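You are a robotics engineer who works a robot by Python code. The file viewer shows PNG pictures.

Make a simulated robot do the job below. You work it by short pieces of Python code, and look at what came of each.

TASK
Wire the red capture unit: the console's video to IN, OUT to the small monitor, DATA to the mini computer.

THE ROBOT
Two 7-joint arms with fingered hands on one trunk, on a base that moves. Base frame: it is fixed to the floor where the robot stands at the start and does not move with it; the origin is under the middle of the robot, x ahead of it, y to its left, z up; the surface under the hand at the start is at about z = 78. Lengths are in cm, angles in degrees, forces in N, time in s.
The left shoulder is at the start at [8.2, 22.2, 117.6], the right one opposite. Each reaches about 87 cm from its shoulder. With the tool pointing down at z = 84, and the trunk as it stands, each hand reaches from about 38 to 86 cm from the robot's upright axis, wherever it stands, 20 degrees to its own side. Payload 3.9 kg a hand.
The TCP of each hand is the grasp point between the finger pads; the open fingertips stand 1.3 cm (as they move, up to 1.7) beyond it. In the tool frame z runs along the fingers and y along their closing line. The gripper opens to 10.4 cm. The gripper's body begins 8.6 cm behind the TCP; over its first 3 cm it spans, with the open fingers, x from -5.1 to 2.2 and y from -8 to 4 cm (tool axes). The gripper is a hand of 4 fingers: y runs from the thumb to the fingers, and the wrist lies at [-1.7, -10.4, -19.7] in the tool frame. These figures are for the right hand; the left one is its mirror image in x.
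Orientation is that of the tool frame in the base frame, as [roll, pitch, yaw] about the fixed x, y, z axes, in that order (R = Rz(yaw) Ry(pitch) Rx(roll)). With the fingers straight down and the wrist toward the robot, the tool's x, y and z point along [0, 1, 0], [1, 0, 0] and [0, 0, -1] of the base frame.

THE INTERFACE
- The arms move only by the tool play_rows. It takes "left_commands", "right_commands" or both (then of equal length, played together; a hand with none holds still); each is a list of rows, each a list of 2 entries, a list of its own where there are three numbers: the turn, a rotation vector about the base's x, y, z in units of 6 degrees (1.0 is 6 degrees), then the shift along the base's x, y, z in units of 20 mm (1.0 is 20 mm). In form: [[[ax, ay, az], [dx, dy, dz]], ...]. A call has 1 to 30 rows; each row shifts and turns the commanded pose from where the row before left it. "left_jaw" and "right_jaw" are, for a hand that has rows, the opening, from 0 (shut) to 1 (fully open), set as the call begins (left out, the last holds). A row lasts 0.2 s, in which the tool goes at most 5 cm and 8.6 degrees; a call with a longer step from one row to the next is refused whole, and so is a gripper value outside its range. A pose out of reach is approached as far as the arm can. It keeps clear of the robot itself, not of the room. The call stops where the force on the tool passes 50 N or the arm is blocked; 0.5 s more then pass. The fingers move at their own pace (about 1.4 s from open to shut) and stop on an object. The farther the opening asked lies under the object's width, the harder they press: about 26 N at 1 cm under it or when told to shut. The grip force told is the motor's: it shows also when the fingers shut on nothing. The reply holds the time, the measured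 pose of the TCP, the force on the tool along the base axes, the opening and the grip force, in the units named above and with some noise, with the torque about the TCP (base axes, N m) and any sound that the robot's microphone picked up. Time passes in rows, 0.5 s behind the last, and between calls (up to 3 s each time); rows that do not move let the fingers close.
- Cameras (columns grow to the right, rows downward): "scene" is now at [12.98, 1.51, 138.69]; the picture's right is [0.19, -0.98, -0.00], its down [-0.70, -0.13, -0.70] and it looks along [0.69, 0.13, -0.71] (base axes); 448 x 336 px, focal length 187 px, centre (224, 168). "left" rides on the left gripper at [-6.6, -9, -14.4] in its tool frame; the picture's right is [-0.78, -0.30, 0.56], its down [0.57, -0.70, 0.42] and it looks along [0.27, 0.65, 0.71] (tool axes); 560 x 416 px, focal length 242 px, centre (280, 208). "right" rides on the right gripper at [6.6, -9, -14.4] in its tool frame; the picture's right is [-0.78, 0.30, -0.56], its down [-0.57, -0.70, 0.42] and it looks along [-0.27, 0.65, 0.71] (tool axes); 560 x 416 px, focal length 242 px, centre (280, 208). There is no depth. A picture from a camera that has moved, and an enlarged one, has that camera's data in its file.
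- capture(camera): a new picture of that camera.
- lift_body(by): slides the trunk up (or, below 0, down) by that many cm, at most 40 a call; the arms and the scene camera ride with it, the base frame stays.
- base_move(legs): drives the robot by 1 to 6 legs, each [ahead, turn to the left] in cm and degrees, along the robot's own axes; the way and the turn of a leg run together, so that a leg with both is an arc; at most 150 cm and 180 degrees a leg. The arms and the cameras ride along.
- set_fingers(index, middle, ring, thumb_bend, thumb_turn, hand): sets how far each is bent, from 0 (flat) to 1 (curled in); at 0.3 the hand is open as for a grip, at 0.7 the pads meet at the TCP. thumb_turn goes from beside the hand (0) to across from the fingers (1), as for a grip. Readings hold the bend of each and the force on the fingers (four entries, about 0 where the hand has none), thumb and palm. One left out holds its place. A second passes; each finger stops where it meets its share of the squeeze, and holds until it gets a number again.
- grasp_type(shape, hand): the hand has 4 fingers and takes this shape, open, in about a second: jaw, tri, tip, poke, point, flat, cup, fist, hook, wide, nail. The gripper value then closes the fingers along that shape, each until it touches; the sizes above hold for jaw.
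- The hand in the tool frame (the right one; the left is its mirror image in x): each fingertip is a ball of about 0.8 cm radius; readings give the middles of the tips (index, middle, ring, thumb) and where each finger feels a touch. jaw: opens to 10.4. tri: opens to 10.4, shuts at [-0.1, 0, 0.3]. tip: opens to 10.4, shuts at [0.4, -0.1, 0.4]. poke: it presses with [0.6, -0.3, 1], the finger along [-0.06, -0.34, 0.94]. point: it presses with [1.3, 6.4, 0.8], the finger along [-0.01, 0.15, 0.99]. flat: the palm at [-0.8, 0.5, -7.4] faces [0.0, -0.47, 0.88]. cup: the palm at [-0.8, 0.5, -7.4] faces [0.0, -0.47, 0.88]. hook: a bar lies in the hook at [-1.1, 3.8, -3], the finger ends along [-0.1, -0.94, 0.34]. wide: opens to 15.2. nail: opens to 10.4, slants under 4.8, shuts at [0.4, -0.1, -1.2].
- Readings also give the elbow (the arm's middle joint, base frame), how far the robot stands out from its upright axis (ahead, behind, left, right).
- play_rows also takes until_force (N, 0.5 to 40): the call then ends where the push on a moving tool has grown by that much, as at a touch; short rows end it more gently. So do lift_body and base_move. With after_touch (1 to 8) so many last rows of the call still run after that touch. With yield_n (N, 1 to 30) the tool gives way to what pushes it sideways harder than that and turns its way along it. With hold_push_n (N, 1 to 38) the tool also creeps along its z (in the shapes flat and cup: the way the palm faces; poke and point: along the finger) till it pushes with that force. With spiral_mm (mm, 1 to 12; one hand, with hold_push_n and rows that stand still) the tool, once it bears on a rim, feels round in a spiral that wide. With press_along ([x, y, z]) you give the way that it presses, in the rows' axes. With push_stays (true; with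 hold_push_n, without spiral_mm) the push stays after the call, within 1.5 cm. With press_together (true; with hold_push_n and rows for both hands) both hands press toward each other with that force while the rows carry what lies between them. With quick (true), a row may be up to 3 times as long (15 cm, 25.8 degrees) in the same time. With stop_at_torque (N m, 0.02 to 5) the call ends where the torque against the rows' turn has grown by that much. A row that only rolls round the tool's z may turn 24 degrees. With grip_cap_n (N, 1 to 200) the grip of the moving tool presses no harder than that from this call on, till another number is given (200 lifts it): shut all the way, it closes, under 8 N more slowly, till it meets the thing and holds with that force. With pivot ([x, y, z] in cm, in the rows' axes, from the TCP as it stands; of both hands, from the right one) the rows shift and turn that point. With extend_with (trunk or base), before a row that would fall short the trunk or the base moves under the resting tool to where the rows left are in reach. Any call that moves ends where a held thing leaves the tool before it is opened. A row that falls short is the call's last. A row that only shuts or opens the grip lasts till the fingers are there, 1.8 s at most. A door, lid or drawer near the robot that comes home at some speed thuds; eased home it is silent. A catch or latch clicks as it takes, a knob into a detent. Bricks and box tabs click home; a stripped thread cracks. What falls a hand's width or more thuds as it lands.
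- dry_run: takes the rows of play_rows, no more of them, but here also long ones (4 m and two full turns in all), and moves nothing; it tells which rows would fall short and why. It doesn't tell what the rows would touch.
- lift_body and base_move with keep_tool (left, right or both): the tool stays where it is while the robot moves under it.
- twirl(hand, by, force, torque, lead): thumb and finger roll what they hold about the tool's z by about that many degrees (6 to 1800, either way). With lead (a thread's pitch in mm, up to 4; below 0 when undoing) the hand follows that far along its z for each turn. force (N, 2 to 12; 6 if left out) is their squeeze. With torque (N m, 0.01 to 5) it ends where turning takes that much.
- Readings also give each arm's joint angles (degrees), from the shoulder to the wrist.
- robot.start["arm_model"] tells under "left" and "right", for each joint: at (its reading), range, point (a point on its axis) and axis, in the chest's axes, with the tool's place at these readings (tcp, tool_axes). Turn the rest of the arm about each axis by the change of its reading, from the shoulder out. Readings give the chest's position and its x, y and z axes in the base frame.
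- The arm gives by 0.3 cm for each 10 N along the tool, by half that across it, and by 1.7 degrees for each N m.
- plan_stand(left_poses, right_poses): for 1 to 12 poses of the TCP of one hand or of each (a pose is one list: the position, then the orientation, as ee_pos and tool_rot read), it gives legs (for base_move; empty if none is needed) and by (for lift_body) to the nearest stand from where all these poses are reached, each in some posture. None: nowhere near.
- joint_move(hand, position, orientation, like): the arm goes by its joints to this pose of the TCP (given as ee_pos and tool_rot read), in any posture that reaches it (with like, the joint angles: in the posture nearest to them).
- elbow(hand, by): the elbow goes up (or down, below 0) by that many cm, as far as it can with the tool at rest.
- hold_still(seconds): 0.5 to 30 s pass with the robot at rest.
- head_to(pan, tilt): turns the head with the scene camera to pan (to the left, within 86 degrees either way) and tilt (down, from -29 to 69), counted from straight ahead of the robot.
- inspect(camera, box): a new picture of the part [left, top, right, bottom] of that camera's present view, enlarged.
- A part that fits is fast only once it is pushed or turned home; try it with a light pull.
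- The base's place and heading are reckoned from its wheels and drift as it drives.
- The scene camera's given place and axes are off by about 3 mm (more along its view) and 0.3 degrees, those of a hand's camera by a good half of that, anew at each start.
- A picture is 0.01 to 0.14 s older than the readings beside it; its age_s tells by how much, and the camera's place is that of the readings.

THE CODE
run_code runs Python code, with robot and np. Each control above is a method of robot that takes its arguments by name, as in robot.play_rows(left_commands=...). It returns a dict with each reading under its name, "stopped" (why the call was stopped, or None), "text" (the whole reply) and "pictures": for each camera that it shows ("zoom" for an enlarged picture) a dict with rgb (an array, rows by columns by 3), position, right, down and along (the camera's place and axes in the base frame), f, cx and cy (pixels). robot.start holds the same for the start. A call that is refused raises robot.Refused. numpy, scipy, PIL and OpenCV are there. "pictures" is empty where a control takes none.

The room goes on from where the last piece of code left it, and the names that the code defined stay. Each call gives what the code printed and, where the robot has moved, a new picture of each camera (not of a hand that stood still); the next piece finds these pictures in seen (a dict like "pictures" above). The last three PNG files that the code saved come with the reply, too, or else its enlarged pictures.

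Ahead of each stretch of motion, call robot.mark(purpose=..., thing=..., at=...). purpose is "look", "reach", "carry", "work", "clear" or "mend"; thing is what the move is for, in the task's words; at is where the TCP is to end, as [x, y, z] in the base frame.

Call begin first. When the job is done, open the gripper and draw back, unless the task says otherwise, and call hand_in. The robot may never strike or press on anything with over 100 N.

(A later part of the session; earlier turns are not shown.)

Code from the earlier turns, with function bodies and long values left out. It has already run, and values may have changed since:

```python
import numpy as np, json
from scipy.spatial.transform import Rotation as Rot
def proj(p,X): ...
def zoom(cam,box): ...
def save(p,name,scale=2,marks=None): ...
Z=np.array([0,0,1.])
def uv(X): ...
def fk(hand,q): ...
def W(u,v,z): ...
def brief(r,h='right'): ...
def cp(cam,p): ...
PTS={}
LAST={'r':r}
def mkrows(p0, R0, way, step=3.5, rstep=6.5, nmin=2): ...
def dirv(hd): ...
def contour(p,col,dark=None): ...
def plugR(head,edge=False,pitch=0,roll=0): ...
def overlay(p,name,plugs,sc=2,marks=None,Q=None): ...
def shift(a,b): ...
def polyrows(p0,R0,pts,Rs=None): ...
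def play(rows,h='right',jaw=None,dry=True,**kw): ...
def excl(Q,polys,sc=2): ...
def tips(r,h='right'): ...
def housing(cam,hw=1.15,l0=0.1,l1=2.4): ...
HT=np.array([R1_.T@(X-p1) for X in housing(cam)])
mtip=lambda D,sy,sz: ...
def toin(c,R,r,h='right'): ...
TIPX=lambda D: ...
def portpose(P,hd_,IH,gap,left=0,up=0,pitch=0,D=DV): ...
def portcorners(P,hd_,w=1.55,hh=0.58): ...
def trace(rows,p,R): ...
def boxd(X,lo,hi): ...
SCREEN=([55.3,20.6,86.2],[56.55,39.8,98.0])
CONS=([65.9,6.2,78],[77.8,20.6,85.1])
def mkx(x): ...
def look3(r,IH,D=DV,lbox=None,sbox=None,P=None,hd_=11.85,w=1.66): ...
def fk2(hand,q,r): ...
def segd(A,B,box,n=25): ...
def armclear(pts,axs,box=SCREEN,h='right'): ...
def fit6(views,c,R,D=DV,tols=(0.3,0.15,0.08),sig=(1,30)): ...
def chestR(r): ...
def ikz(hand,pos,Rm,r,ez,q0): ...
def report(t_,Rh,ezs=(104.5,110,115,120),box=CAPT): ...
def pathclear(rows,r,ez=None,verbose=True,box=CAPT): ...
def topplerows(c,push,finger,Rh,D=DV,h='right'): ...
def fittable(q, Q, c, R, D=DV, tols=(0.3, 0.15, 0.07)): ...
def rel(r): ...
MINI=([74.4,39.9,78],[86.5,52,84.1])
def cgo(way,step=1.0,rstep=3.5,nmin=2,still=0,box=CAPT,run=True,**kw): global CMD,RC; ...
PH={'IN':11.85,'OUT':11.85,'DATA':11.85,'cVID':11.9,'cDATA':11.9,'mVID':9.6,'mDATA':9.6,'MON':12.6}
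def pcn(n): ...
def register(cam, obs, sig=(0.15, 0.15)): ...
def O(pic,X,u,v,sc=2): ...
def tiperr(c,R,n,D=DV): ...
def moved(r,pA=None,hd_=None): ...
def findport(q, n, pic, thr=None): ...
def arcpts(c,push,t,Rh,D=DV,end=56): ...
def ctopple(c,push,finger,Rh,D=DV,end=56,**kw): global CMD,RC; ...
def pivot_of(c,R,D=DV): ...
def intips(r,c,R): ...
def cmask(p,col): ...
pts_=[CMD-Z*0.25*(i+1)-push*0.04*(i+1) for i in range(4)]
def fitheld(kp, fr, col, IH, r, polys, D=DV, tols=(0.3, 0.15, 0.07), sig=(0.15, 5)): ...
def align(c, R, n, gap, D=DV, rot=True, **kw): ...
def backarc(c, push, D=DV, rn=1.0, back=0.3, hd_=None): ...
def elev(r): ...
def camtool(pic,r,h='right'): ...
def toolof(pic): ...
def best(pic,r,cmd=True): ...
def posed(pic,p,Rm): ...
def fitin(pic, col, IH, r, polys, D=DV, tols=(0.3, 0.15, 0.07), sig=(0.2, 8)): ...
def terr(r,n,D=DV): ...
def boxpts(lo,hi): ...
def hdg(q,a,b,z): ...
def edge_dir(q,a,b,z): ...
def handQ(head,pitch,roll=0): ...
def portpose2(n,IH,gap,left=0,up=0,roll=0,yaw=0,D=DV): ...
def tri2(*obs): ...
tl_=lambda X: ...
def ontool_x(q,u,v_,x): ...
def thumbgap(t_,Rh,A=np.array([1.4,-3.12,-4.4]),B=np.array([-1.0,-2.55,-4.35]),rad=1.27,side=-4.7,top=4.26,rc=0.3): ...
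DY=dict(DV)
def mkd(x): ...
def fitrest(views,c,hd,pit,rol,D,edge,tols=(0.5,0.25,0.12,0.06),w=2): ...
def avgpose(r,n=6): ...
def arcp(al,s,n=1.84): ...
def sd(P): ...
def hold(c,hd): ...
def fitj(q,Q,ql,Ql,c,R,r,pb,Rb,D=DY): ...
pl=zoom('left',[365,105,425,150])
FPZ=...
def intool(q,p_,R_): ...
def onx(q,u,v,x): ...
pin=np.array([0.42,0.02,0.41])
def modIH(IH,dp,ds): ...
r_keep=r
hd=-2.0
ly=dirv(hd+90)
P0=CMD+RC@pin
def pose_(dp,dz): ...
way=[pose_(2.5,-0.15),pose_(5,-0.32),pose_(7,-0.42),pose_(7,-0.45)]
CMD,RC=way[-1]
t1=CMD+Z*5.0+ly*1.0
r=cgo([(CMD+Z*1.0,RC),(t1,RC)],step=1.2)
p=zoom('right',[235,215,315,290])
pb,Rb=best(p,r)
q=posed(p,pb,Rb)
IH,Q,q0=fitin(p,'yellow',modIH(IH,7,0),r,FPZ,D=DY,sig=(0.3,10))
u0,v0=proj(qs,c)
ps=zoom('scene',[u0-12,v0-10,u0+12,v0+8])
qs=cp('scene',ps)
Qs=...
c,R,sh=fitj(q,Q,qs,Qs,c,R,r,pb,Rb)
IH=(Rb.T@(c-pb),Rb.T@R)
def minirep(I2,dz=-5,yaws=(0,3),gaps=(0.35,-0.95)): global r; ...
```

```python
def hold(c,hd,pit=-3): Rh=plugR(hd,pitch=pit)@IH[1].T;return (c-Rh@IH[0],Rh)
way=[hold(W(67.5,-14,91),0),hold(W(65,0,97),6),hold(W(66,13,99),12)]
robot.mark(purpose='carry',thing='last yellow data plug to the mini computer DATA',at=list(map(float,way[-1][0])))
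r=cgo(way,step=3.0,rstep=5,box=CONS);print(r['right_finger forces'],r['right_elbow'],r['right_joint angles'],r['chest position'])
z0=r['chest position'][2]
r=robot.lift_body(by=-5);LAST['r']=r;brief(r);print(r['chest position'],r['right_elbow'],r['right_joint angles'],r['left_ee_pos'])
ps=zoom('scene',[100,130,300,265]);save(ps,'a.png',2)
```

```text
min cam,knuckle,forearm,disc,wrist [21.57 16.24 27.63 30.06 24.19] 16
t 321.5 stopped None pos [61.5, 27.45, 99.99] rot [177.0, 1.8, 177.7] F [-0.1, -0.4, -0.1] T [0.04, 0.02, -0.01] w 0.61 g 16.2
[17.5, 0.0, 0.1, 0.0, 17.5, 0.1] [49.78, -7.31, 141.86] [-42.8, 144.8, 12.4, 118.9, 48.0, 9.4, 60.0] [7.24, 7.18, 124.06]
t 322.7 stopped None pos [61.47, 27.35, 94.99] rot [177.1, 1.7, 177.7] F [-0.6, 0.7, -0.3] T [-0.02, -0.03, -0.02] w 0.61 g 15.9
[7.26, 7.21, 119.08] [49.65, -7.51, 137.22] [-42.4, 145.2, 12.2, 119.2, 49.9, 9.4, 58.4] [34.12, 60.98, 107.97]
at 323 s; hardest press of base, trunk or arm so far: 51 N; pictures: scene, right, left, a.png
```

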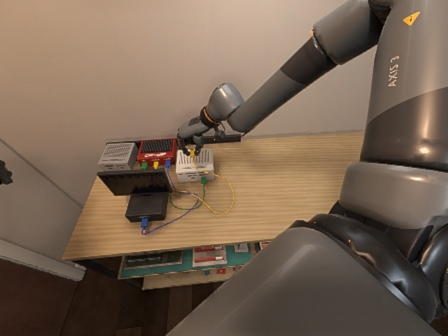

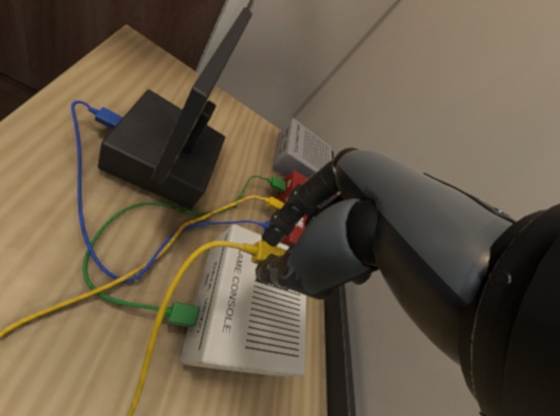

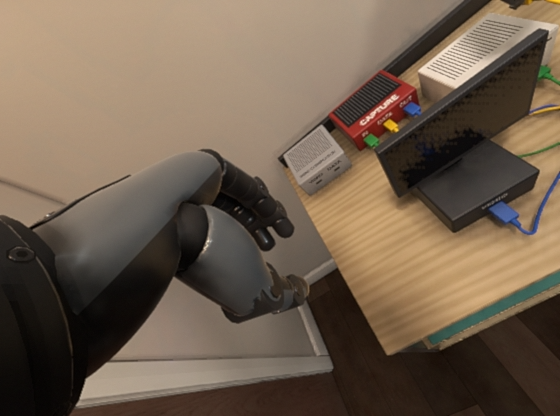

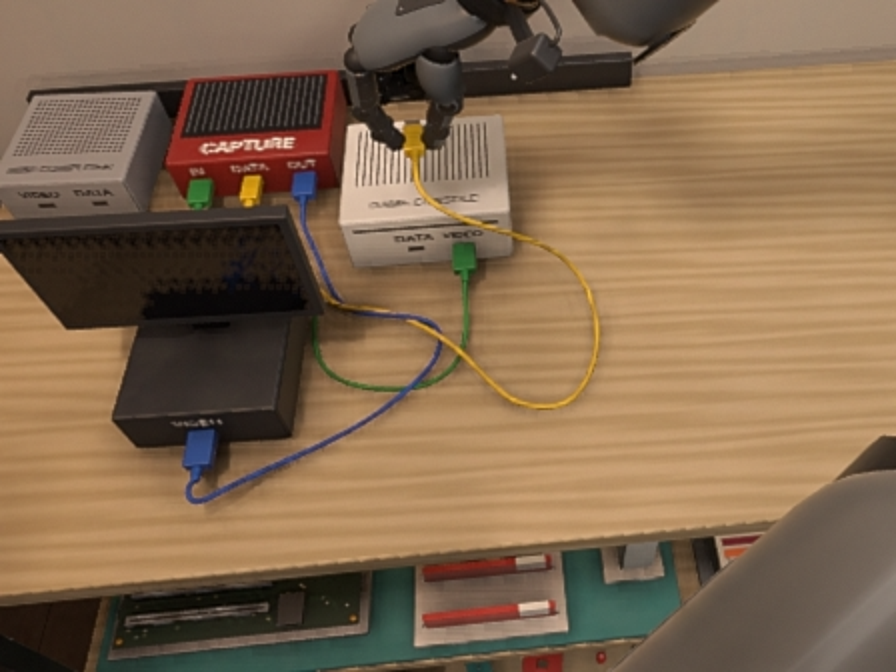

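```python
CMD=CMD-Z*4.98
def mpose(gap,left=0,up=0,yaw=0,pit=0,roll=0,n='mDATA'):
    Rp=plugR(PH[n]+yaw,pitch=pit,roll=roll);tip=PTS[n]-dirv(PH[n])*gap+dirv(PH[n]+90)*left+Z*up
    c=tip-Rp[:,0]*TIPX(DY);Rh=Rp@IH[1].T;return c-Rh@IH[0],Rh
way=[hold(W(67.5,25,93.5),13),hold(W(70,37,90.5),13),mpose(0.9,up=5.5,yaw=3,pit=-4)]
robot.mark(purpose='carry',thing='last yellow data plug to the mini computer DATA',at=list(map(float,way[-1][0])))
r=cgo(way,step=2.0,rstep=4,box=MINI,still=1);print(r['right_finger forces'],r['right_fingertips'],r['right_elbow'],r['right_joint angles'],r['chest position'])
pts_,axs_=fk2('right',np.array(r['right_joint angles']),r);print(np.round(armclear(pts_,axs_),1))
ps=zoom('scene',[90,130,250,250]);save(ps,'a.png',2)
pl=zoom('left',[280,95,400,200]);save(pl,'b.png',2)
```

```text
min cam,knuckle,forearm,disc,wrist [ 4.41  6.17 14.09 13.93 14.17] 19
Traceback (most recent call last):
  File "code246", line 8, in <module>
    r=cgo(way,step=2.0,rstep=4,box=MINI,still=1);print(r['right_finger forces'],r['right_fingertips'],r['right_elbow'],r['right_joint angles'],r['chest position'])
  File "code63", line 12, in cgo
    r=play(rows+[ZR]*still,**kw)
  File "code28", line 12, in play
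    if not t.startswith('every row'): raise RuntimeError(t)
                                      ^^^^^^^^^^^^^^^^^^^^^
RuntimeError: right hand would fall short: row 5, 6, 7, 8, 9, 10, 11, 12, 13, 14, 15, 16, 17, 18, 19 (row 5: joint 1, 2 at its end (1 is at the shoulder); short by 0.3 cm and 0.0 degrees; another posture of the arm reaches the last pose; with extend_with the robot looks for a place from which the rows are in reach)
right fingertips at the last pose, as now bent (base frame): [[59.1, 59.6, 87.1], [60.9, 57.8, 93.1], [62.8, 57.6, 94.0], [59.7, 57.1, 87.0]]
at 323 s; hardest press of base, trunk or arm so far: 51 N; pictures: scene
```

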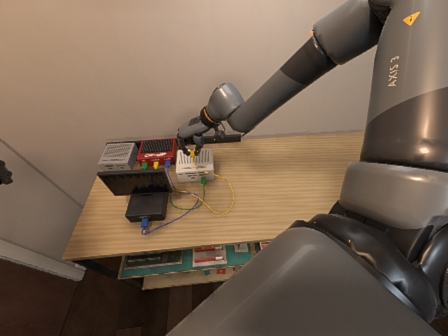

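```python
r=LAST['r'];qq=np.array(r['right_joint angles'])
for ez in (137,135,132,128,124,120,116,112):
    qq,e=ikz('right',CMD,RC,r,ez,qq);P_,A_=fk2('right',qq,r);print(ez,qq.round(0),'e%.1f'%e,P_[3].round(0),np.round(armclear(P_,A_),1))
for q0_ in ([65,46.7,-90,74,91,-17,-12],[65,46.7,-90,74,-89,17,168],[65,46.7,-90,74,-89,17,-170],[40,40,-60,60,30,10,60],[40,40,-60,60,-30,30,110]):
    for ez in (108,113,117):
        t_,Rh=mpose(0.35,yaw=3,pit=-4);qq,e=ikz('right',t_,Rh,r,ez,np.array(q0_,float));P_,A_=fk2('right',qq,r);print(ez,qq.round(0),'e%.1f'%e,P_[3].round(0),np.round(armclear(P_,A_),1))
    print()
```

```text
137 [-43. 144.  12. 119.  45.   9.  62.] e0.0 [ 50.  -8. 137.] [22.5 23.8 21.1]
135 [-48. 139.  17. 114.  15.  11.  87.] e0.0 [ 51. -10. 135.] [23.6 25.8 21.2]
132 [-61. 133.  33. 106. -19.  16. 117.] e0.0 [ 52. -12. 132.] [24.8 27.8 20.5]
128 [-66. 131.  39. 104. -28.  18. 123.] e0.0 [ 52. -13. 131.] [25.  28.1 20.4]
124 [-66. 131.  39. 104. -28.  18. 123.] e0.0 [ 52. -13. 131.] [25.1 28.1 20.4]
120 [-66. 131.  39. 104. -28.  18. 123.] e0.0 [ 52. -13. 131.] [25.1 28.1 20.4]
116 [-66. 131.  39. 104. -28.  18. 123.] e0.0 [ 52. -13. 131.] [25.1 28.1 20.4]
112 [-66. 131.  39. 104. -28.  18. 123.] e0.0 [ 52. -13. 131.] [25.1 28.1 20.4]
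108 [ 62.  19. -59.  50.  67. -42.  -7.] e0.0 [ 49.  15. 108.] [2.6 3.  5.6]
113 [ 74.  24. -86.  52.  89. -30.  -2.] e0.0 [ 51.  16. 113.] [3.6 2.9 5.5]
117 [  84.   22. -106.   50.  114.  -22.   -7.] e0.0 [ 50.  18. 117.] [4.  3.  5.6]

108 [  62.   12.  -34.   24. -110.   44.  138.] e0.0 [ 47.  17. 108.] [ 4.4 15.7  6.9]
113 [  77.   20. -109.   29.  -30.   29.  132.] e0.0 [ 50.  17. 113.] [ 7.2 14.7  7.2]
117 [  87.   18. -139.   41.   18.   21.  112.] e0.0 [ 49.  18. 117.] [ 6.8 11.4  8.2]

108 [  80.   31.  -99.   54.  -90.   21. -172.] e6.5 [ 53.  14. 117.] [ 8.  14.3 -1.1]
113 [  80.   31. -100.   54.  -90.   21. -172.] e6.5 [ 53.  14. 117.] [ 8.  14.3 -1.1]
117 [  80.   31. -100.   54.  -90.   21. -172.] e6.5 [ 53.  14. 117.] [ 8.  14.3 -1.1]

108 [ 62.  19. -59.  50.  67. -42.  -7.] e0.0 [ 49.  15. 108.] [2.6 3.  5.6]
113 [ 74.  24. -86.  52.  89. -30.  -2.] e0.0 [ 51.  16. 113.] [3.6 2.9 5.5]
117 [  84.   22. -106.   50.  114.  -22.   -7.] e0.0 [ 50.  18. 117.] [4.  3.  5.6]

108 [  62.   12.  -34.   24. -110.   44.  138.] e0.0 [ 47.  17. 108.] [ 4.4 15.7  6.9]
113 [  77.   20. -109.   29.  -30.   29.  132.] e0.0 [ 50.  17. 113.] [ 7.2 14.7  7.2]
117 [  87.   18. -139.   41.   18.   21.  112.] e0.0 [ 49.  18. 117.] [ 6.8 11.4  8.2]
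at 323 s; hardest press of base, trunk or arm so far: 51 N; pictures: none, as the robot has not moved
```

```python
def toolfk(q,r):
    p_,R_,_=fk('right',q);A=chestR(r);return A@p_+np.array(r['chest position']),A@R_
qc=np.array(r['right_joint angles'])
def simj(qa,qb,show=True):
    out=[]
    for s in np.linspace(0,1,11):
        qq=qa+(qb-qa)*s;p_,R_=toolfk(qq,r);P_,A_=fk2('right',qq,r)
        out.append([*uv(p_),np.degrees(np.linalg.norm(Rot.from_matrix(R_@RC.T).as_rotvec())),min(boxd(p_+R_@h,*SCREEN) for h in HT),*armclear(P_,A_),P_[3][2]])
    if show: print(np.array(out).round(0))
    return np.array(out)
for name,(t_,Rh) in [('here',(CMD,RC)),('left',hold(W(68,26,95),13))]:
  for q0_ in ([40,60,-60,90,-40,30,110],[70,45,-110,90,10,20,100],[10,65,-30,100,-70,45,110]):
    for ez in (112,120,128):
        qq,e=ikz('right',t_,Rh,r,ez,np.array(q0_,float));o=simj(qc,qq,False)
        print(name,ez,qq.round(0),'e%.1f'%e,'u',o[:,0].min().round(0),o[:,0].max().round(0),'v',o[:,1].min().round(0),o[:,1].max().round(0),'z',o[:,2].min().round(0),o[:,2].max().round(0),'rot',o[:,3].max().round(0),'clear',o[:,4:8].min(0).round(0))
```

```text
here 112 [ 19.  74. -20. 104. -91.  55. 157.] e0.0 u 65.0 68.0 v 9.0 13.0 z 95.0 106.0 rot 16.0 clear [18. 22. 23. 20.]
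here 120 [ 37.  89. -47. 106. -77.  40. 155.] e0.0 u 66.0 70.0 v 7.0 13.0 z 95.0 105.0 rot 12.0 clear [18. 22. 23. 20.]
here 128 [  89.   94. -111.  108.  -57.   24.  143.] e0.0 u 66.0 74.0 v 2.0 13.0 z 95.0 105.0 rot 21.0 clear [18. 22. 23. 20.]
here 112 [ 19.  74. -20. 104. -91.  55. 157.] e0.0 u 65.0 68.0 v 9.0 13.0 z 95.0 106.0 rot 16.0 clear [18. 22. 23. 20.]
here 120 [ 37.  89. -47. 106. -77.  40. 155.] e0.0 u 66.0 70.0 v 7.0 13.0 z 95.0 105.0 rot 12.0 clear [18. 22. 23. 20.]
here 128 [  89.   94. -111.  108.  -57.   24.  143.] e0.0 u 66.0 74.0 v 2.0 13.0 z 95.0 105.0 rot 21.0 clear [18. 22. 23. 20.]
here 112 [ 19.  74. -20. 104. -91.  55. 157.] e0.0 u 65.0 68.0 v 9.0 13.0 z 95.0 106.0 rot 16.0 clear [18. 22. 23. 20.]
here 120 [ 37.  89. -47. 106. -77.  40. 155.] e0.0 u 66.0 70.0 v 7.0 13.0 z 95.0 105.0 rot 12.0 clear [18. 22. 23. 20.]
here 128 [  89.   94. -111.  108.  -57.   24.  143.] e0.0 u 66.0 74.0 v 2.0 13.0 z 95.0 105.0 rot 21.0 clear [18. 22. 23. 20.]
left 112 [ 48.  59. -42.  89. -99.  56. 165.] e0.0 u 66.0 72.0 v 8.0 26.0 z 95.0 109.0 rot 20.0 clear [11. 20. 23. 15.]
left 120 [ 68.  69. -72.  90. -82.  41. 166.] e0.0 u 66.0 75.0 v 6.0 26.0 z 95.0 108.0 rot 23.0 clear [11. 20. 23. 15.]
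left 128 [  94.   70. -110.   91.  -57.   25.  156.] e0.0 u 66.0 78.0 v 3.0 26.0 z 95.0 107.0 rot 31.0 clear [11. 19. 22. 15.]
left 112 [ 48.  59. -42.  89. -99.  56. 165.] e0.0 u 66.0 72.0 v 8.0 26.0 z 95.0 109.0 rot 20.0 clear [11. 20. 23. 15.]
left 120 [ 68.  69. -72.  90. -82.  41. 166.] e0.0 u 66.0 75.0 v 6.0 26.0 z 95.0 108.0 rot 23.0 clear [11. 20. 23. 15.]
left 128 [  94.   70. -110.   91.  -57.   25.  156.] e0.0 u 66.0 78.0 v 3.0 26.0 z 95.0 107.0 rot 31.0 clear [11. 19. 22. 15.]
left 112 [ 48.  59. -42.  89. -99.  56. 165.] e0.0 u 66.0 72.0 v 8.0 26.0 z 95.0 109.0 rot 20.0 clear [11. 20. 23. 15.]
left 120 [ 68.  69. -72.  90. -82.  41. 166.] e0.0 u 66.0 75.0 v 6.0 26.0 z 95.0 108.0 rot 23.0 clear [11. 20. 23. 15.]
left 128 [  94.   70. -110.   91.  -57.   25.  156.] e0.0 u 66.0 78.0 v 3.0 26.0 z 95.0 107.0 rot 31.0 clear [11. 19. 22. 15.]
at 323 s; hardest press of base, trunk or arm so far: 51 N; pictures: none, as the robot has not moved
```

```python
poses=[('a',hold(W(67.5,22,94),13)),('b',hold(W(70,37,90.5),13)),('hover',mpose(0.9,up=5.5,yaw=3,pit=-4)),('front',mpose(0.35,yaw=3,pit=-4)),('in.45',mpose(-0.45)),('push',mpose(-2.0))]
for q0_ in ([50,65,-60,90,-80,40,160],[50,65,-60,90,100,-40,-20]):
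  for ez in (110,114,118):
    qq=np.array(q0_,float)
    for nm,(t_,Rh) in poses:
        qq,e=ikz('right',t_,Rh,r,ez,qq);P_,A_=fk2('right',qq,r);print(ez,nm,qq.round(0),'e%.1f'%e,'z%.0f'%P_[3][2],np.round(armclear(P_,A_),1),'cam %.1f'%min(boxd(t_+Rh@h,*SCREEN) for h in HT))
        if nm=='a':
            o=simj(qc,qq,False);print('   swing u',o[:,0].min().round(0),o[:,0].max().round(0),'v',o[:,1].min().round(0),o[:,1].max().round(0),'z',o[:,2].min().round(0),o[:,2].max().round(0),'rot',o[:,3].max().round(0),'clear',o[:,4:8].min(0).round(0))
  print()
```

```text
110 a [  38.   61.  -32.   94. -100.   58.  162.] e0.0 z110 [20.5 24.2 15. ] cam 12.2
   swing u 66.0 70.0 v 9.0 22.0 z 95.0 108.0 rot 19.0 clear [12. 20. 23. 15.]
110 b [  58.   38.  -48.   64. -105.   53.  161.] e0.0 z110 [13.6 19.4 10.7] cam 6.5
110 hover [  65.   21.  -48.   37. -102.   48.  150.] e0.0 z110 [ 8.6 17.6  9.1] cam 4.4
110 front [ 68.  17. -70.  24. -74.  37. 138.] e0.0 z110 [ 6.  15.8  6.9] cam 2.4
110 in.45 [ 67.  19. -69.  28. -85.  34. 147.] e0.0 z110 [ 6.1 15.8  5.2] cam 1.7
110 push [ 68.  15. -67.  19. -79.  35. 138.] e0.0 z110 [ 5.7 16.1  7.1] cam 3.2
114 a [ 45.  68. -45.  94. -92.  51. 164.] e0.0 z114 [20.5 24.3 15. ] cam 12.2
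   swing u 66.0 71.0 v 8.0 22.0 z 95.0 107.0 rot 18.0 clear [12. 21. 23. 15.]
114 b [ 66.  43. -65.  64. -91.  45. 163.] e0.0 z114 [14.7 19.6 10.6] cam 6.5
114 hover [ 74.  26. -81.  37. -70.  38. 149.] e0.0 z114 [10.8 17.5  9.1] cam 4.4
114 front [  80.   20. -118.   32.  -18.   26.  128.] e0.0 z114 [ 7.3 14.1  7.4] cam 2.4
114 in.45 [  79.   21. -113.   33.  -35.   23.  139.] e0.0 z114 [ 7.4 14.7  5.6] cam 1.7
114 push [  81.   18. -126.   30.  -11.   23.  127.] e0.0 z114 [ 7.2 14.3  7.6] cam 3.2
118 a [ 56.  73. -60.  95. -85.  43. 163.] e0.0 z118 [20.5 24.2 15. ] cam 12.2
   swing u 66.0 73.0 v 7.0 22.0 z 95.0 107.0 rot 18.0 clear [12. 21. 23. 15.]
118 b [ 76.  46. -82.  64. -77.  36. 162.] e0.0 z118 [15.3 19.4 10.7] cam 6.5
118 hover [  85.   27. -111.   42.  -34.   28.  141.] e0.0 z118 [11.6 16.1  9.5] cam 4.4
118 front [  90.   17. -145.   44.   31.   20.  105.] e0.0 z118 [ 6.4 10.1  8.1] cam 2.4
118 in.45 [  89.   18. -141.   45.   20.   14.  112.] e0.0 z118 [ 6.2 10.1  7. ] cam 1.7
118 push [  89.   15. -147.   40.   31.   17.  106.] e0.0 z117 [ 6.3 10.8  8.4] cam 3.2

110 a [ 36.  63. -37. 115.  67. -58.   6.] e0.0 z110 [14.7 14.7 14.7] cam 12.2
   swing u 66.0 80.0 v -0.0 22.0 z 95.0 103.0 rot 31.0 clear [12. 15. 15. 15.]
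110 b [ 58.  40. -56.  86.  62. -52.   8.] e0.0 z110 [8.8 8.8 9.7] cam 6.5
110 hover [ 65.  25. -60.  61.  66. -47.   1.] e0.0 z110 [6.4 6.2 7.9] cam 4.4
110 front [ 67.  22. -70.  51.  76. -37.  -4.] e0.0 z110 [3.2 2.9 5.5] cam 2.4
110 in.45 [ 67.  23. -75.  54.  66. -34.   8.] e0.0 z110 [1.6 1.5 4. ] cam 1.7
110 push [ 67.  20. -72.  48.  71. -34.   1.] e0.0 z110 [2.7 3.1 5.6] cam 3.2
114 a [ 44.  70. -47. 116.  70. -51.   9.] e0.0 z114 [14.6 14.6 14.6] cam 12.2
   swing u 66.0 80.0 v 0.0 22.0 z 95.0 103.0 rot 31.0 clear [12. 15. 15. 15.]
114 b [ 66.  45. -69.  87.  69. -45.  13.] e0.0 z114 [8.8 8.4 9.6] cam 6.5
114 hover [ 73.  29. -77.  62.  79. -38.   5.] e0.0 z114 [6.6 5.9 7.8] cam 4.4
114 front [ 76.  24. -91.  52.  94. -28.  -2.] e0.0 z114 [3.6 2.9 5.5] cam 2.4
114 in.45 [ 76.  25. -95.  55.  80. -25.  14.] e0.0 z114 [1.7 1.6 4. ] cam 1.7
114 push [ 77.  22. -95.  49.  89. -25.   5.] e0.0 z114 [3.3 3.1 5.6] cam 3.2
118 a [ 54.  75. -61. 117.  73. -43.  12.] e0.0 z118 [14.6 14.6 14.6] cam 12.2
   swing u 66.0 80.0 v 0.0 22.0 z 95.0 103.0 rot 30.0 clear [12. 15. 15. 15.]
118 b [ 75.  48. -82.  87.  75. -37.  16.] e0.0 z118 [8.6 8.1 9.5] cam 6.5
118 hover [ 82.  30. -93.  63.  92. -30.   6.] e0.0 z118 [6.5 5.8 7.7] cam 4.4
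118 front [  87.   20. -113.   49.  126.  -20.  -13.] e0.0 z118 [4.3 3.4 5.8] cam 2.4
118 in.45 [  87.   22. -116.   55.  100.  -15.   14.] e0.0 z118 [1.8 1.7 4. ] cam 1.7
118 push [  89.   16. -121.   45.  129.  -16.  -10.] e0.0 z118 [4.1 3.4 5.9] cam 3.2
at 323 s; hardest press of base, trunk or arm so far: 51 N; pictures: none, as the robot has not moved
```

```python
t_,Rh=hold(W(67.5,21,94),19)
qq,e=ikz('right',t_,Rh,r,115,np.array([45,68,-45,94,-92,51,160.]));print(qq.round(0),e);simj(qc,qq)
robot.mark(purpose='carry',thing='last yellow data plug to the mini computer DATA',at=list(map(float,t_)))
r=robot.joint_move(hand='right',position=list(map(float,t_)),orientation=list(map(float,Rot.from_matrix(Rh).as_euler('xyz',degrees=True))),like=list(map(float,qq)));LAST['r']=r;brief(r)
CMD,RC=t_,Rh
print(r['right_finger forces'],r['right_fingertips'],r['right_elbow'],r['right_joint angles'],r['chest position'],[l for l in r['text'].split('\n') if any(w in l for w in('lean','heard','hardest','short'))])
ps=zoom('scene',[100,130,260,250]);save(ps,'a.png',2)
```

```text
[ 47.  70. -49.  93. -83.  49. 152.] 1.947635033974734e-14
[[ 66.  13.  95.   0.  18.  22.  23.  21. 137.]
 [ 69.  12. 101.   7.  22.  27.  28.  26. 137.]
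 [ 71.  10. 105.  13.  26.  31.  31.  30. 136.]
 [ 72.   9. 107.  16.  29.  34.  35.  33. 134.]
 [ 72.   8. 108.  18.  30.  36.  37.  34. 131.]
 [ 72.   7. 107.  18.  30.  36.  37.  34. 127.]
 [ 71.   8. 105.  17.  29.  35.  37.  33. 124.]
 [ 70.  11. 102.  15.  26.  33.  35.  30. 120.]
 [ 69.  13. 100.  12.  22.  29.  32.  25. 118.]
 [ 68.  17.  97.   9.  18.  25.  28.  21. 116.]
 [ 68.  21.  95.   7.  13.  21.  25.  16. 115.]]
Traceback (most recent call last):
  File "code250", line 5, in <module>
    r=robot.joint_move(hand='right',position=list(map(float,t_)),orientation=list(map(float,Rot.from_matrix(Rh).as_euler('xyz',degrees=True))),like=list(map(float,qq)));LAST['r']=r;brief(r)
Refused: it found no way there; nothing moved
at 323 s; hardest press of base, trunk or arm so far: 51 N; pictures: scene
```

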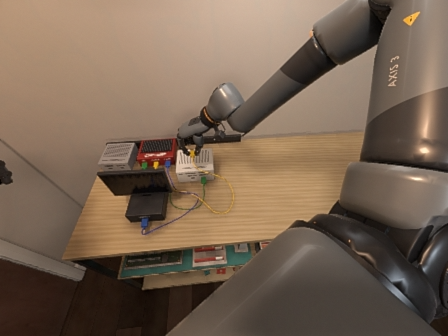

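```python
cands=[]
for (t_,Rh) in (hold(W(67.5,21,94),19),hold(W(66,13,95),22)):
    for ez in (122,127):
        cands.append((t_,Rh,ikz('right',t_,Rh,r,ez,np.array([55,75,-70,94,-75,40,150.]))[0]))
for (t_,Rh) in (hold(W(67.5,21,94),13),hold(W(66,13,95),12)):
    for ez in (116,124):
        cands.append((t_,Rh,ikz('right',t_,Rh,r,ez,np.array([55,75,-70,116,75,-40,10.]))[0]))
done=False
for t_,Rh,qq in cands:
    o=simj(qc,qq,False);far=np.linalg.norm(o[:,:3]-[60,17,79],axis=1).max();print(qq.round(0),'far %.0f'%far,'z',o[:,2].min().round(0),'clear',o[:,4:8].min().round(0),end=' ')
    if far>40 or o[:,4:8].min()<8: print('skip');continue
    robot.mark(purpose='carry',thing='last yellow data plug to the mini computer DATA',at=list(map(float,t_)))
    try:
        r=robot.joint_move(hand='right',position=list(map(float,t_)),orientation=list(map(float,Rot.from_matrix(Rh).as_euler('xyz',degrees=True))),like=list(map(float,qq)));done=True;print('ok');break
    except robot.Refused as e: print(e)
if done:
    LAST['r']=r;brief(r);CMD,RC=t_,Rh
    print(r['right_finger forces'],r['right_fingertips'],r['right_elbow'],r['right_joint angles'],r['chest position'],[l for l in r['text'].split('\n') if any(w in l for w in('lean','heard','hardest','short'))])
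    ps=zoom('scene',[100,130,260,250]);save(ps,'a.png',2)
```

```text
[ 69.  78. -80.  95. -67.  36. 148.] far 34 z 95.0 clear 13.0 it found no way there; nothing moved
[  89.   78. -108.   96.  -49.   26.  138.] far 35 z 95.0 clear 13.0 it found no way there; nothing moved
[ 49.  91. -62. 103. -61.  40. 135.] far 31 z 95.0 clear 18.0 it found no way there; nothing moved
[  82.   94. -102.  106.  -47.   31.  126.] far 34 z 95.0 clear 18.0 ok
t 328.1 stopped None pos [61.46, 27.39, 96.05] rot [177.0, 1.8, -172.1] F [0.7, 0.3, -0.7] T [-0.02, -0.04, 0.01] w 0.48 g 16.0
[18.1, 0.0, 0.0, 0.0, 18.0, 0.0] [[0.79, 1.11, 0.45], [-1.09, -0.36, -5.72], [-3.02, -0.39, -6.55], [0.04, -1.44, 0.49]] [54.56, -14.96, 126.69] [80.0, 93.8, -99.4, 105.7, -47.9, 32.0, 126.7] [7.32, 7.16, 118.78] ['hardest press of base, trunk or arm so far: 51 N']
at 328 s; hardest press of base, trunk or arm so far: 51 N; pictures: scene, right, a.png
```

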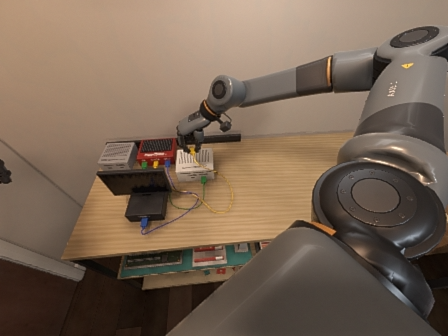

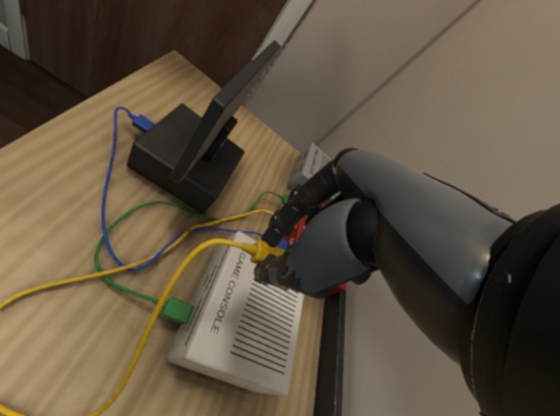

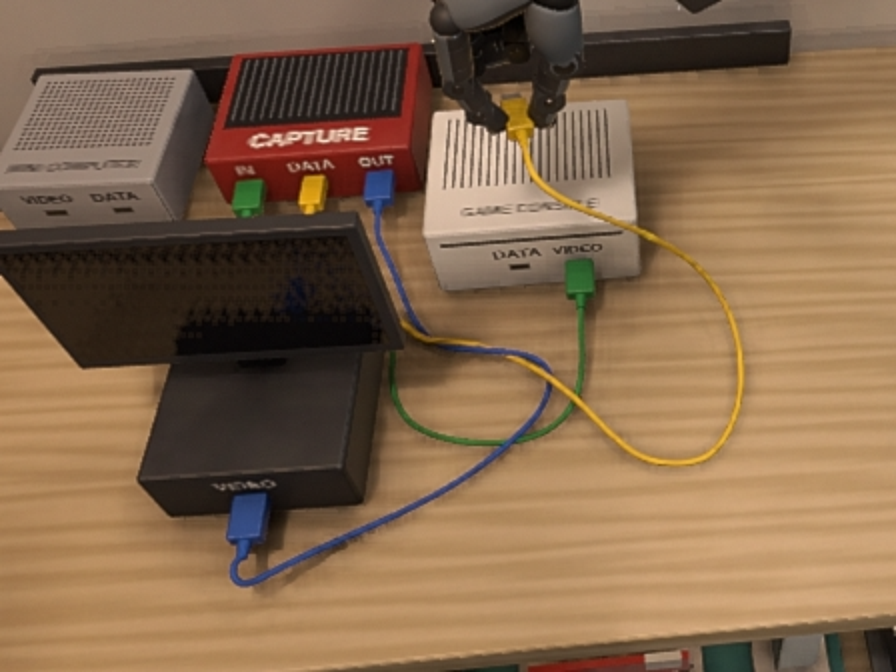

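```python
way=[hold(W(67.5,25,93.5),19),hold(W(70,37,90.5),15),mpose(0.9,up=5.5,yaw=3,pit=-4)]
print(robot.dry_run(right_commands=mkrows(CMD,RC,way+[mpose(0.35,yaw=3,pit=-4),mpose(-0.45),mpose(-2.0)],2.5,5))['text'])
robot.mark(purpose='carry',thing='last yellow data plug to the mini computer DATA',at=list(map(float,way[-1][0])))
r=cgo(way,step=2.0,rstep=4,box=MINI,still=1);print(r['right_finger forces'],r['right_fingertips'],r['right_elbow'],r['right_joint angles'],r['chest position'])
pts_,axs_=fk2('right',np.array(r['right_joint angles']),r);print(np.round(armclear(pts_,axs_),1))
ps=zoom('scene',[90,130,250,250]);save(ps,'a.png',2)
pl=zoom('left',[280,95,400,200]);save(pl,'b.png',2)
```

```text
every row is in reach
right fingertips at the last pose, as now bent (base frame): [[61.9, 60.0, 81.5], [63.2, 58.2, 87.6], [65.0, 57.9, 88.6], [62.5, 57.5, 81.3]]
min cam,knuckle,forearm,disc,wrist [4.41 6.17 9.04 8.7  9.24] 19
t 332.3 stopped None pos [60.06, 58.2, 87.67] rot [177.3, 0.8, 178.7] F [0.2, -0.1, 0.0] T [-0.02, -0.01, -0.03] w 0.48 g 15.9
[17.7, 0.0, 0.0, 0.1, 17.8, 0.1] [[0.79, 1.11, 0.45], [-1.09, -0.36, -5.72], [-3.02, -0.39, -6.55], [0.05, -1.32, 0.36]] [51.97, 15.39, 116.66] [81.4, 27.7, -100.8, 40.1, -47.1, 31.4, 144.6] [7.32, 7.19, 118.78]
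[11.5 16.8  9.3]
at 332 s; hardest press of base, trunk or arm so far: 51 N; pictures: scene, right, a.png, b.png
```

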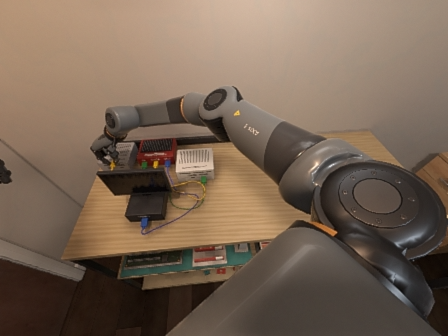

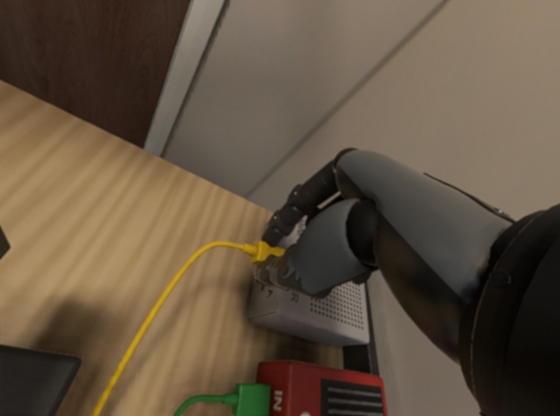

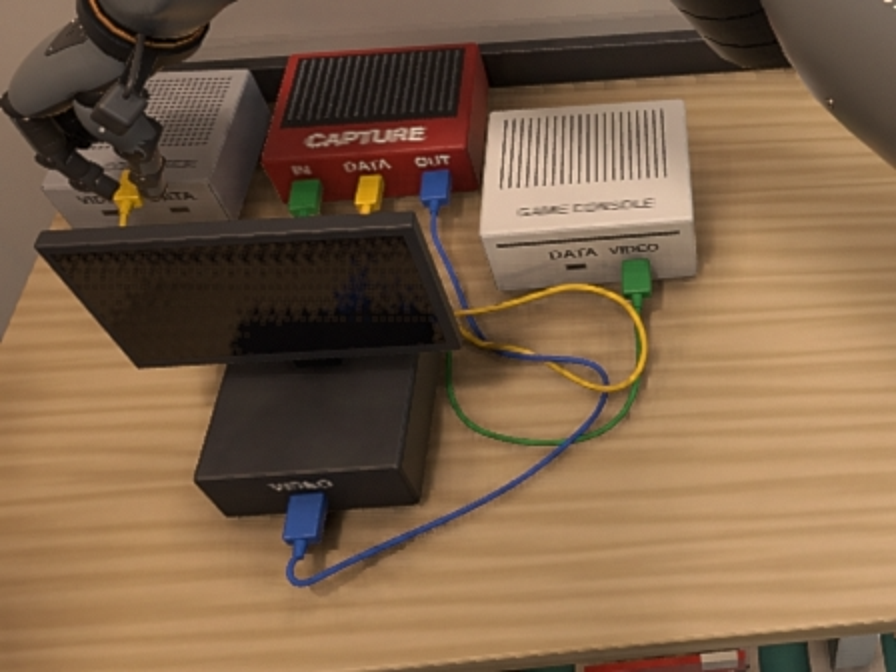

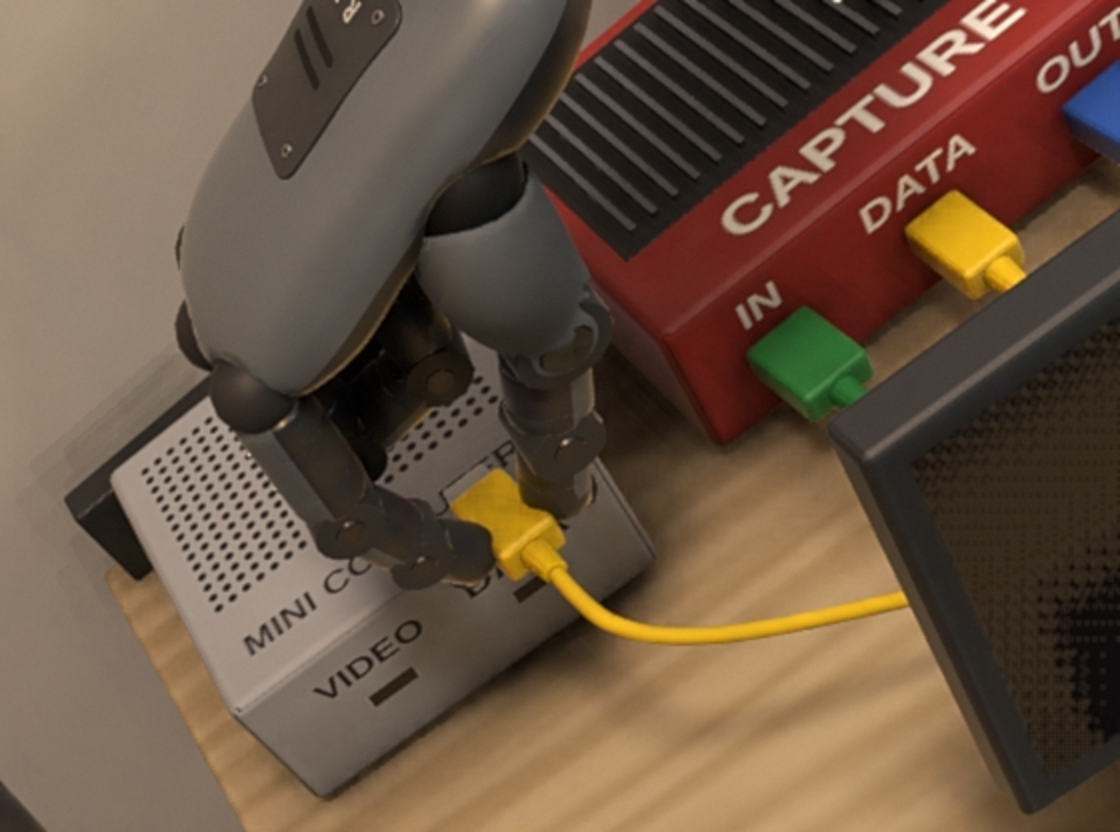

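```python
p=zoom('right',[235,215,315,290]);pb,Rb=best(p,r);q=posed(p,pb,Rb)
IH2,Q,q0=fitin(p,'yellow',IH,r,FPZ,D=DY,sig=(0.15,6));c,R=pb+Rb@IH2[0],Rb@IH2[1]
pl=zoom('left',[318,148,358,178]);ql=cp('left',pl)
overlay(ql,'a.png',[(c,R,DY)],marks=list(pcn('mDATA')),Q=contour(pl,'yellow'))
pw=zoom('right',[235,260,305,330]);qw=posed(pw,pb,Rb);overlay(qw,'b.png',[],marks=list(pcn('mDATA')))
pl2=zoom('left',[300,60,560,250]);lo,hi=SCREEN
overlay(cp('left',pl2),'c.png',[],marks=[W(u_,v_,z_) for u_ in(lo[0],hi[0]) for v_ in(lo[1],hi[1]) for z_ in(lo[2],hi[2])]+list(pcn('mVID')))
print(CMD-pb)
```

```text
dx [-0.03 -0.03  0.09 -3.77  9.33 -5.65] sd [0.03 0.05 0.08 1.5  1.79 0.53] tips [array([-0.46,  1.19,  0.49]), array([-0.64, -1.33,  0.73])] touch [array([-0.39,  0.76,  0.6 ]), array([-0.57, -0.76,  0.66])]
[-0.05  0.   -0.1 ]
at 332 s; hardest press of base, trunk or arm so far: 51 N; pictures: a.png, b.png, c.png
```

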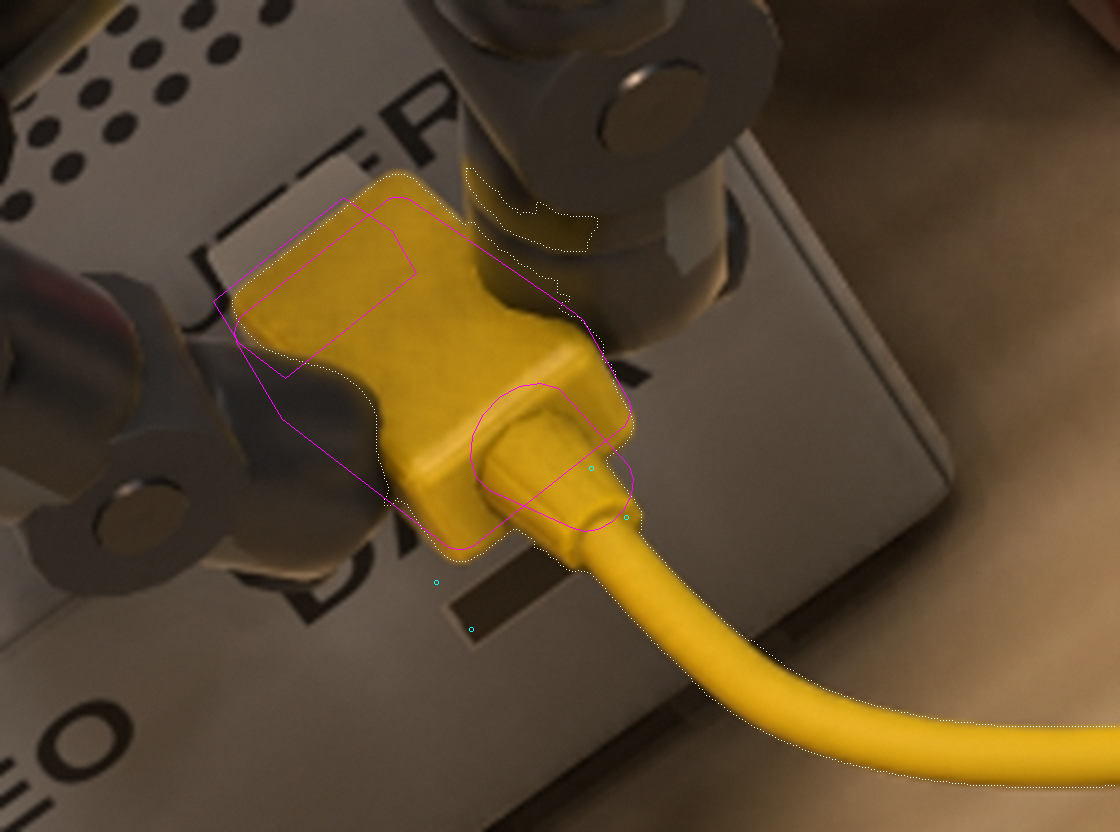

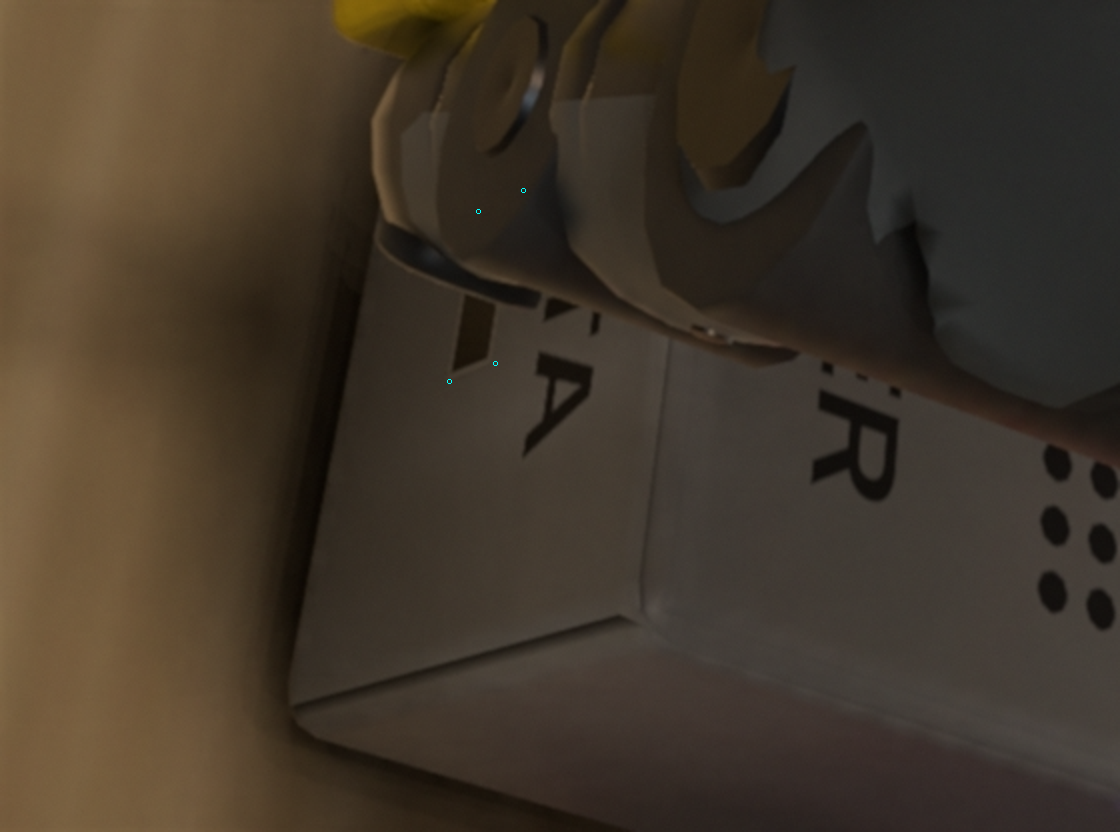

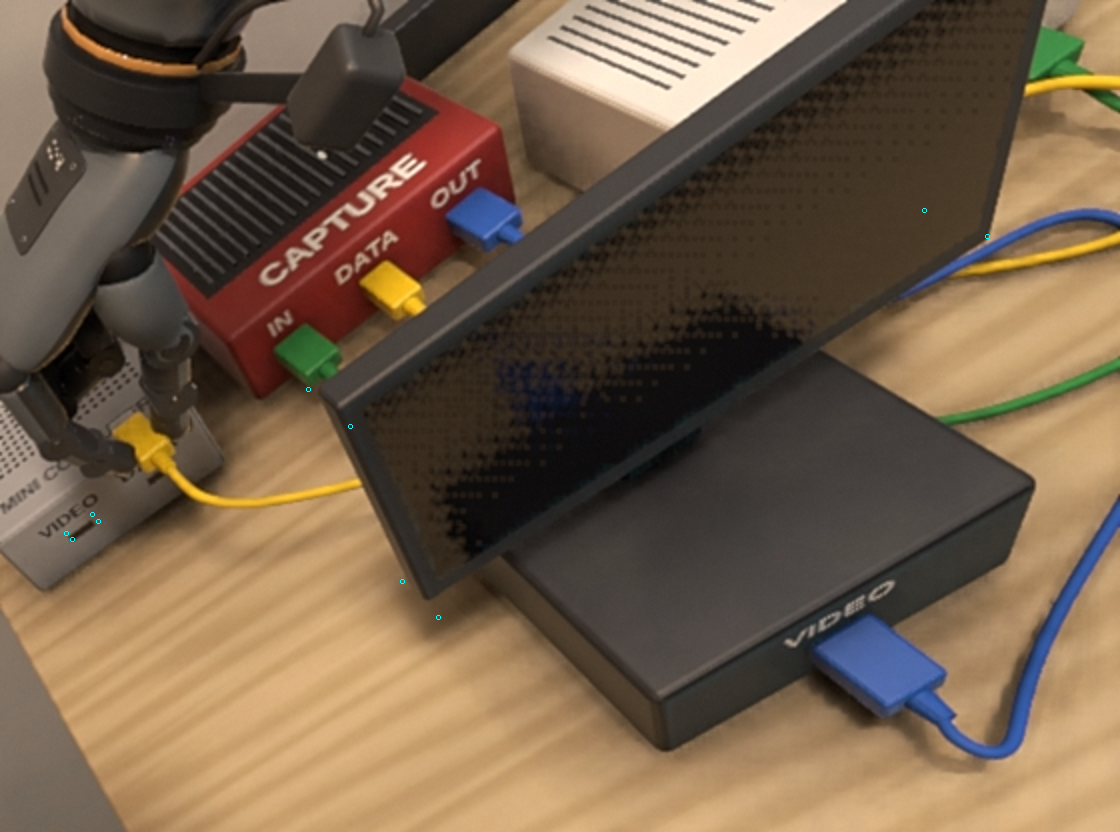

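```python
import inspect as _i
print(IH)
print(q.keys(), q['rgb'].shape, ql['rgb'].shape)
save(q,'a.png') if False else None
from PIL import Image
Image.fromarray(q['rgb']).save('q_r.png'); Image.fromarray(ql['rgb']).save('q_l.png')
```

```text
(array([0.12, 0.17, 1.03]), array([[-0.97,  0.25, -0.08],
       [ 0.24,  0.97,  0.06],
       [ 0.09,  0.04, -0.99]]))
dict_keys(['position', 'right', 'down', 'along', 'f', 'cx', 'cy', 'age_s', 'rgb']) (416, 560, 3) (416, 560, 3)
at 332 s; hardest press of base, trunk or arm so far: 51 N; pictures: q_r.png, q_l.png
```

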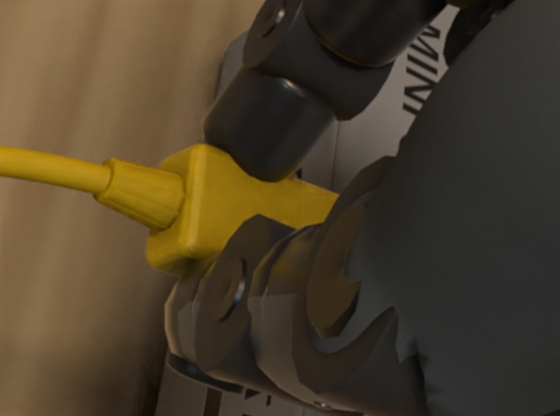

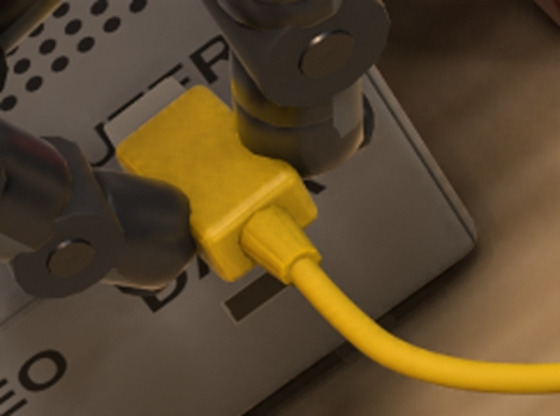

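```python
r=LAST['r']
Q=excl(contour(q,'yellow'),[[(0,200),(205,200),(205,500),(0,500)],[(400,200),(620,200),(600,370),(540,385),(480,355),(420,295)],[(370,560),(395,505),(440,490),(470,440),(520,410),(640,430),(660,390),(900,300),(900,800),(370,800)]])
Ql=excl(contour(ql,'yellow'),[[(450,100),(800,100),(800,350),(600,350),(560,320),(480,310),(455,250)],[(100,340),(290,335),(390,370),(400,470),(380,520),(100,600)],[(560,590),(660,500),(1120,500),(1120,832),(560,832)]])
c,R,sh=fitj(q,Q,ql,Ql,pb+Rb@IH[0],Rb@IH[1],r,pb,Rb)
overlay(q,'o_r.png',[(c,R,DY)],Q=Q);overlay(ql,'o_l.png',[(c+sh,R,DY)],Q=Ql,marks=[PTS['mDATA']+sh])
IH3=(Rb.T@(c-pb),Rb.T@R);print(IH3,sh);intips(r,c,R);tiperr(c,R,'mDATA',DY)
```

```text
dx [ 0.09 -0.04 -0.04  4.06 -0.29  2.34  0.04  0.04] sd [0.03 0.05 0.08 0.95 0.53 0.23 0.02 0.05] hpr [15.35 -2.65  3.97]
(array([0.02, 0.13, 1.06]), array([[-0.96,  0.28, -0.08],
       [ 0.29,  0.96, -0.01],
       [ 0.07, -0.03, -1.  ]])) [-0.04 -0.02 -0.04]
tips in plug [array([-0.39,  1.08,  0.6 ]), array([-0.38, -1.46,  0.77])] touch [array([-0.28,  0.65,  0.68]), array([-0.35, -0.88,  0.71])]
tip ahead,left,up [-0.77  0.05  5.62]
at 332 s; hardest press of base, trunk or arm so far: 51 N; pictures: o_r.png, o_l.png
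```

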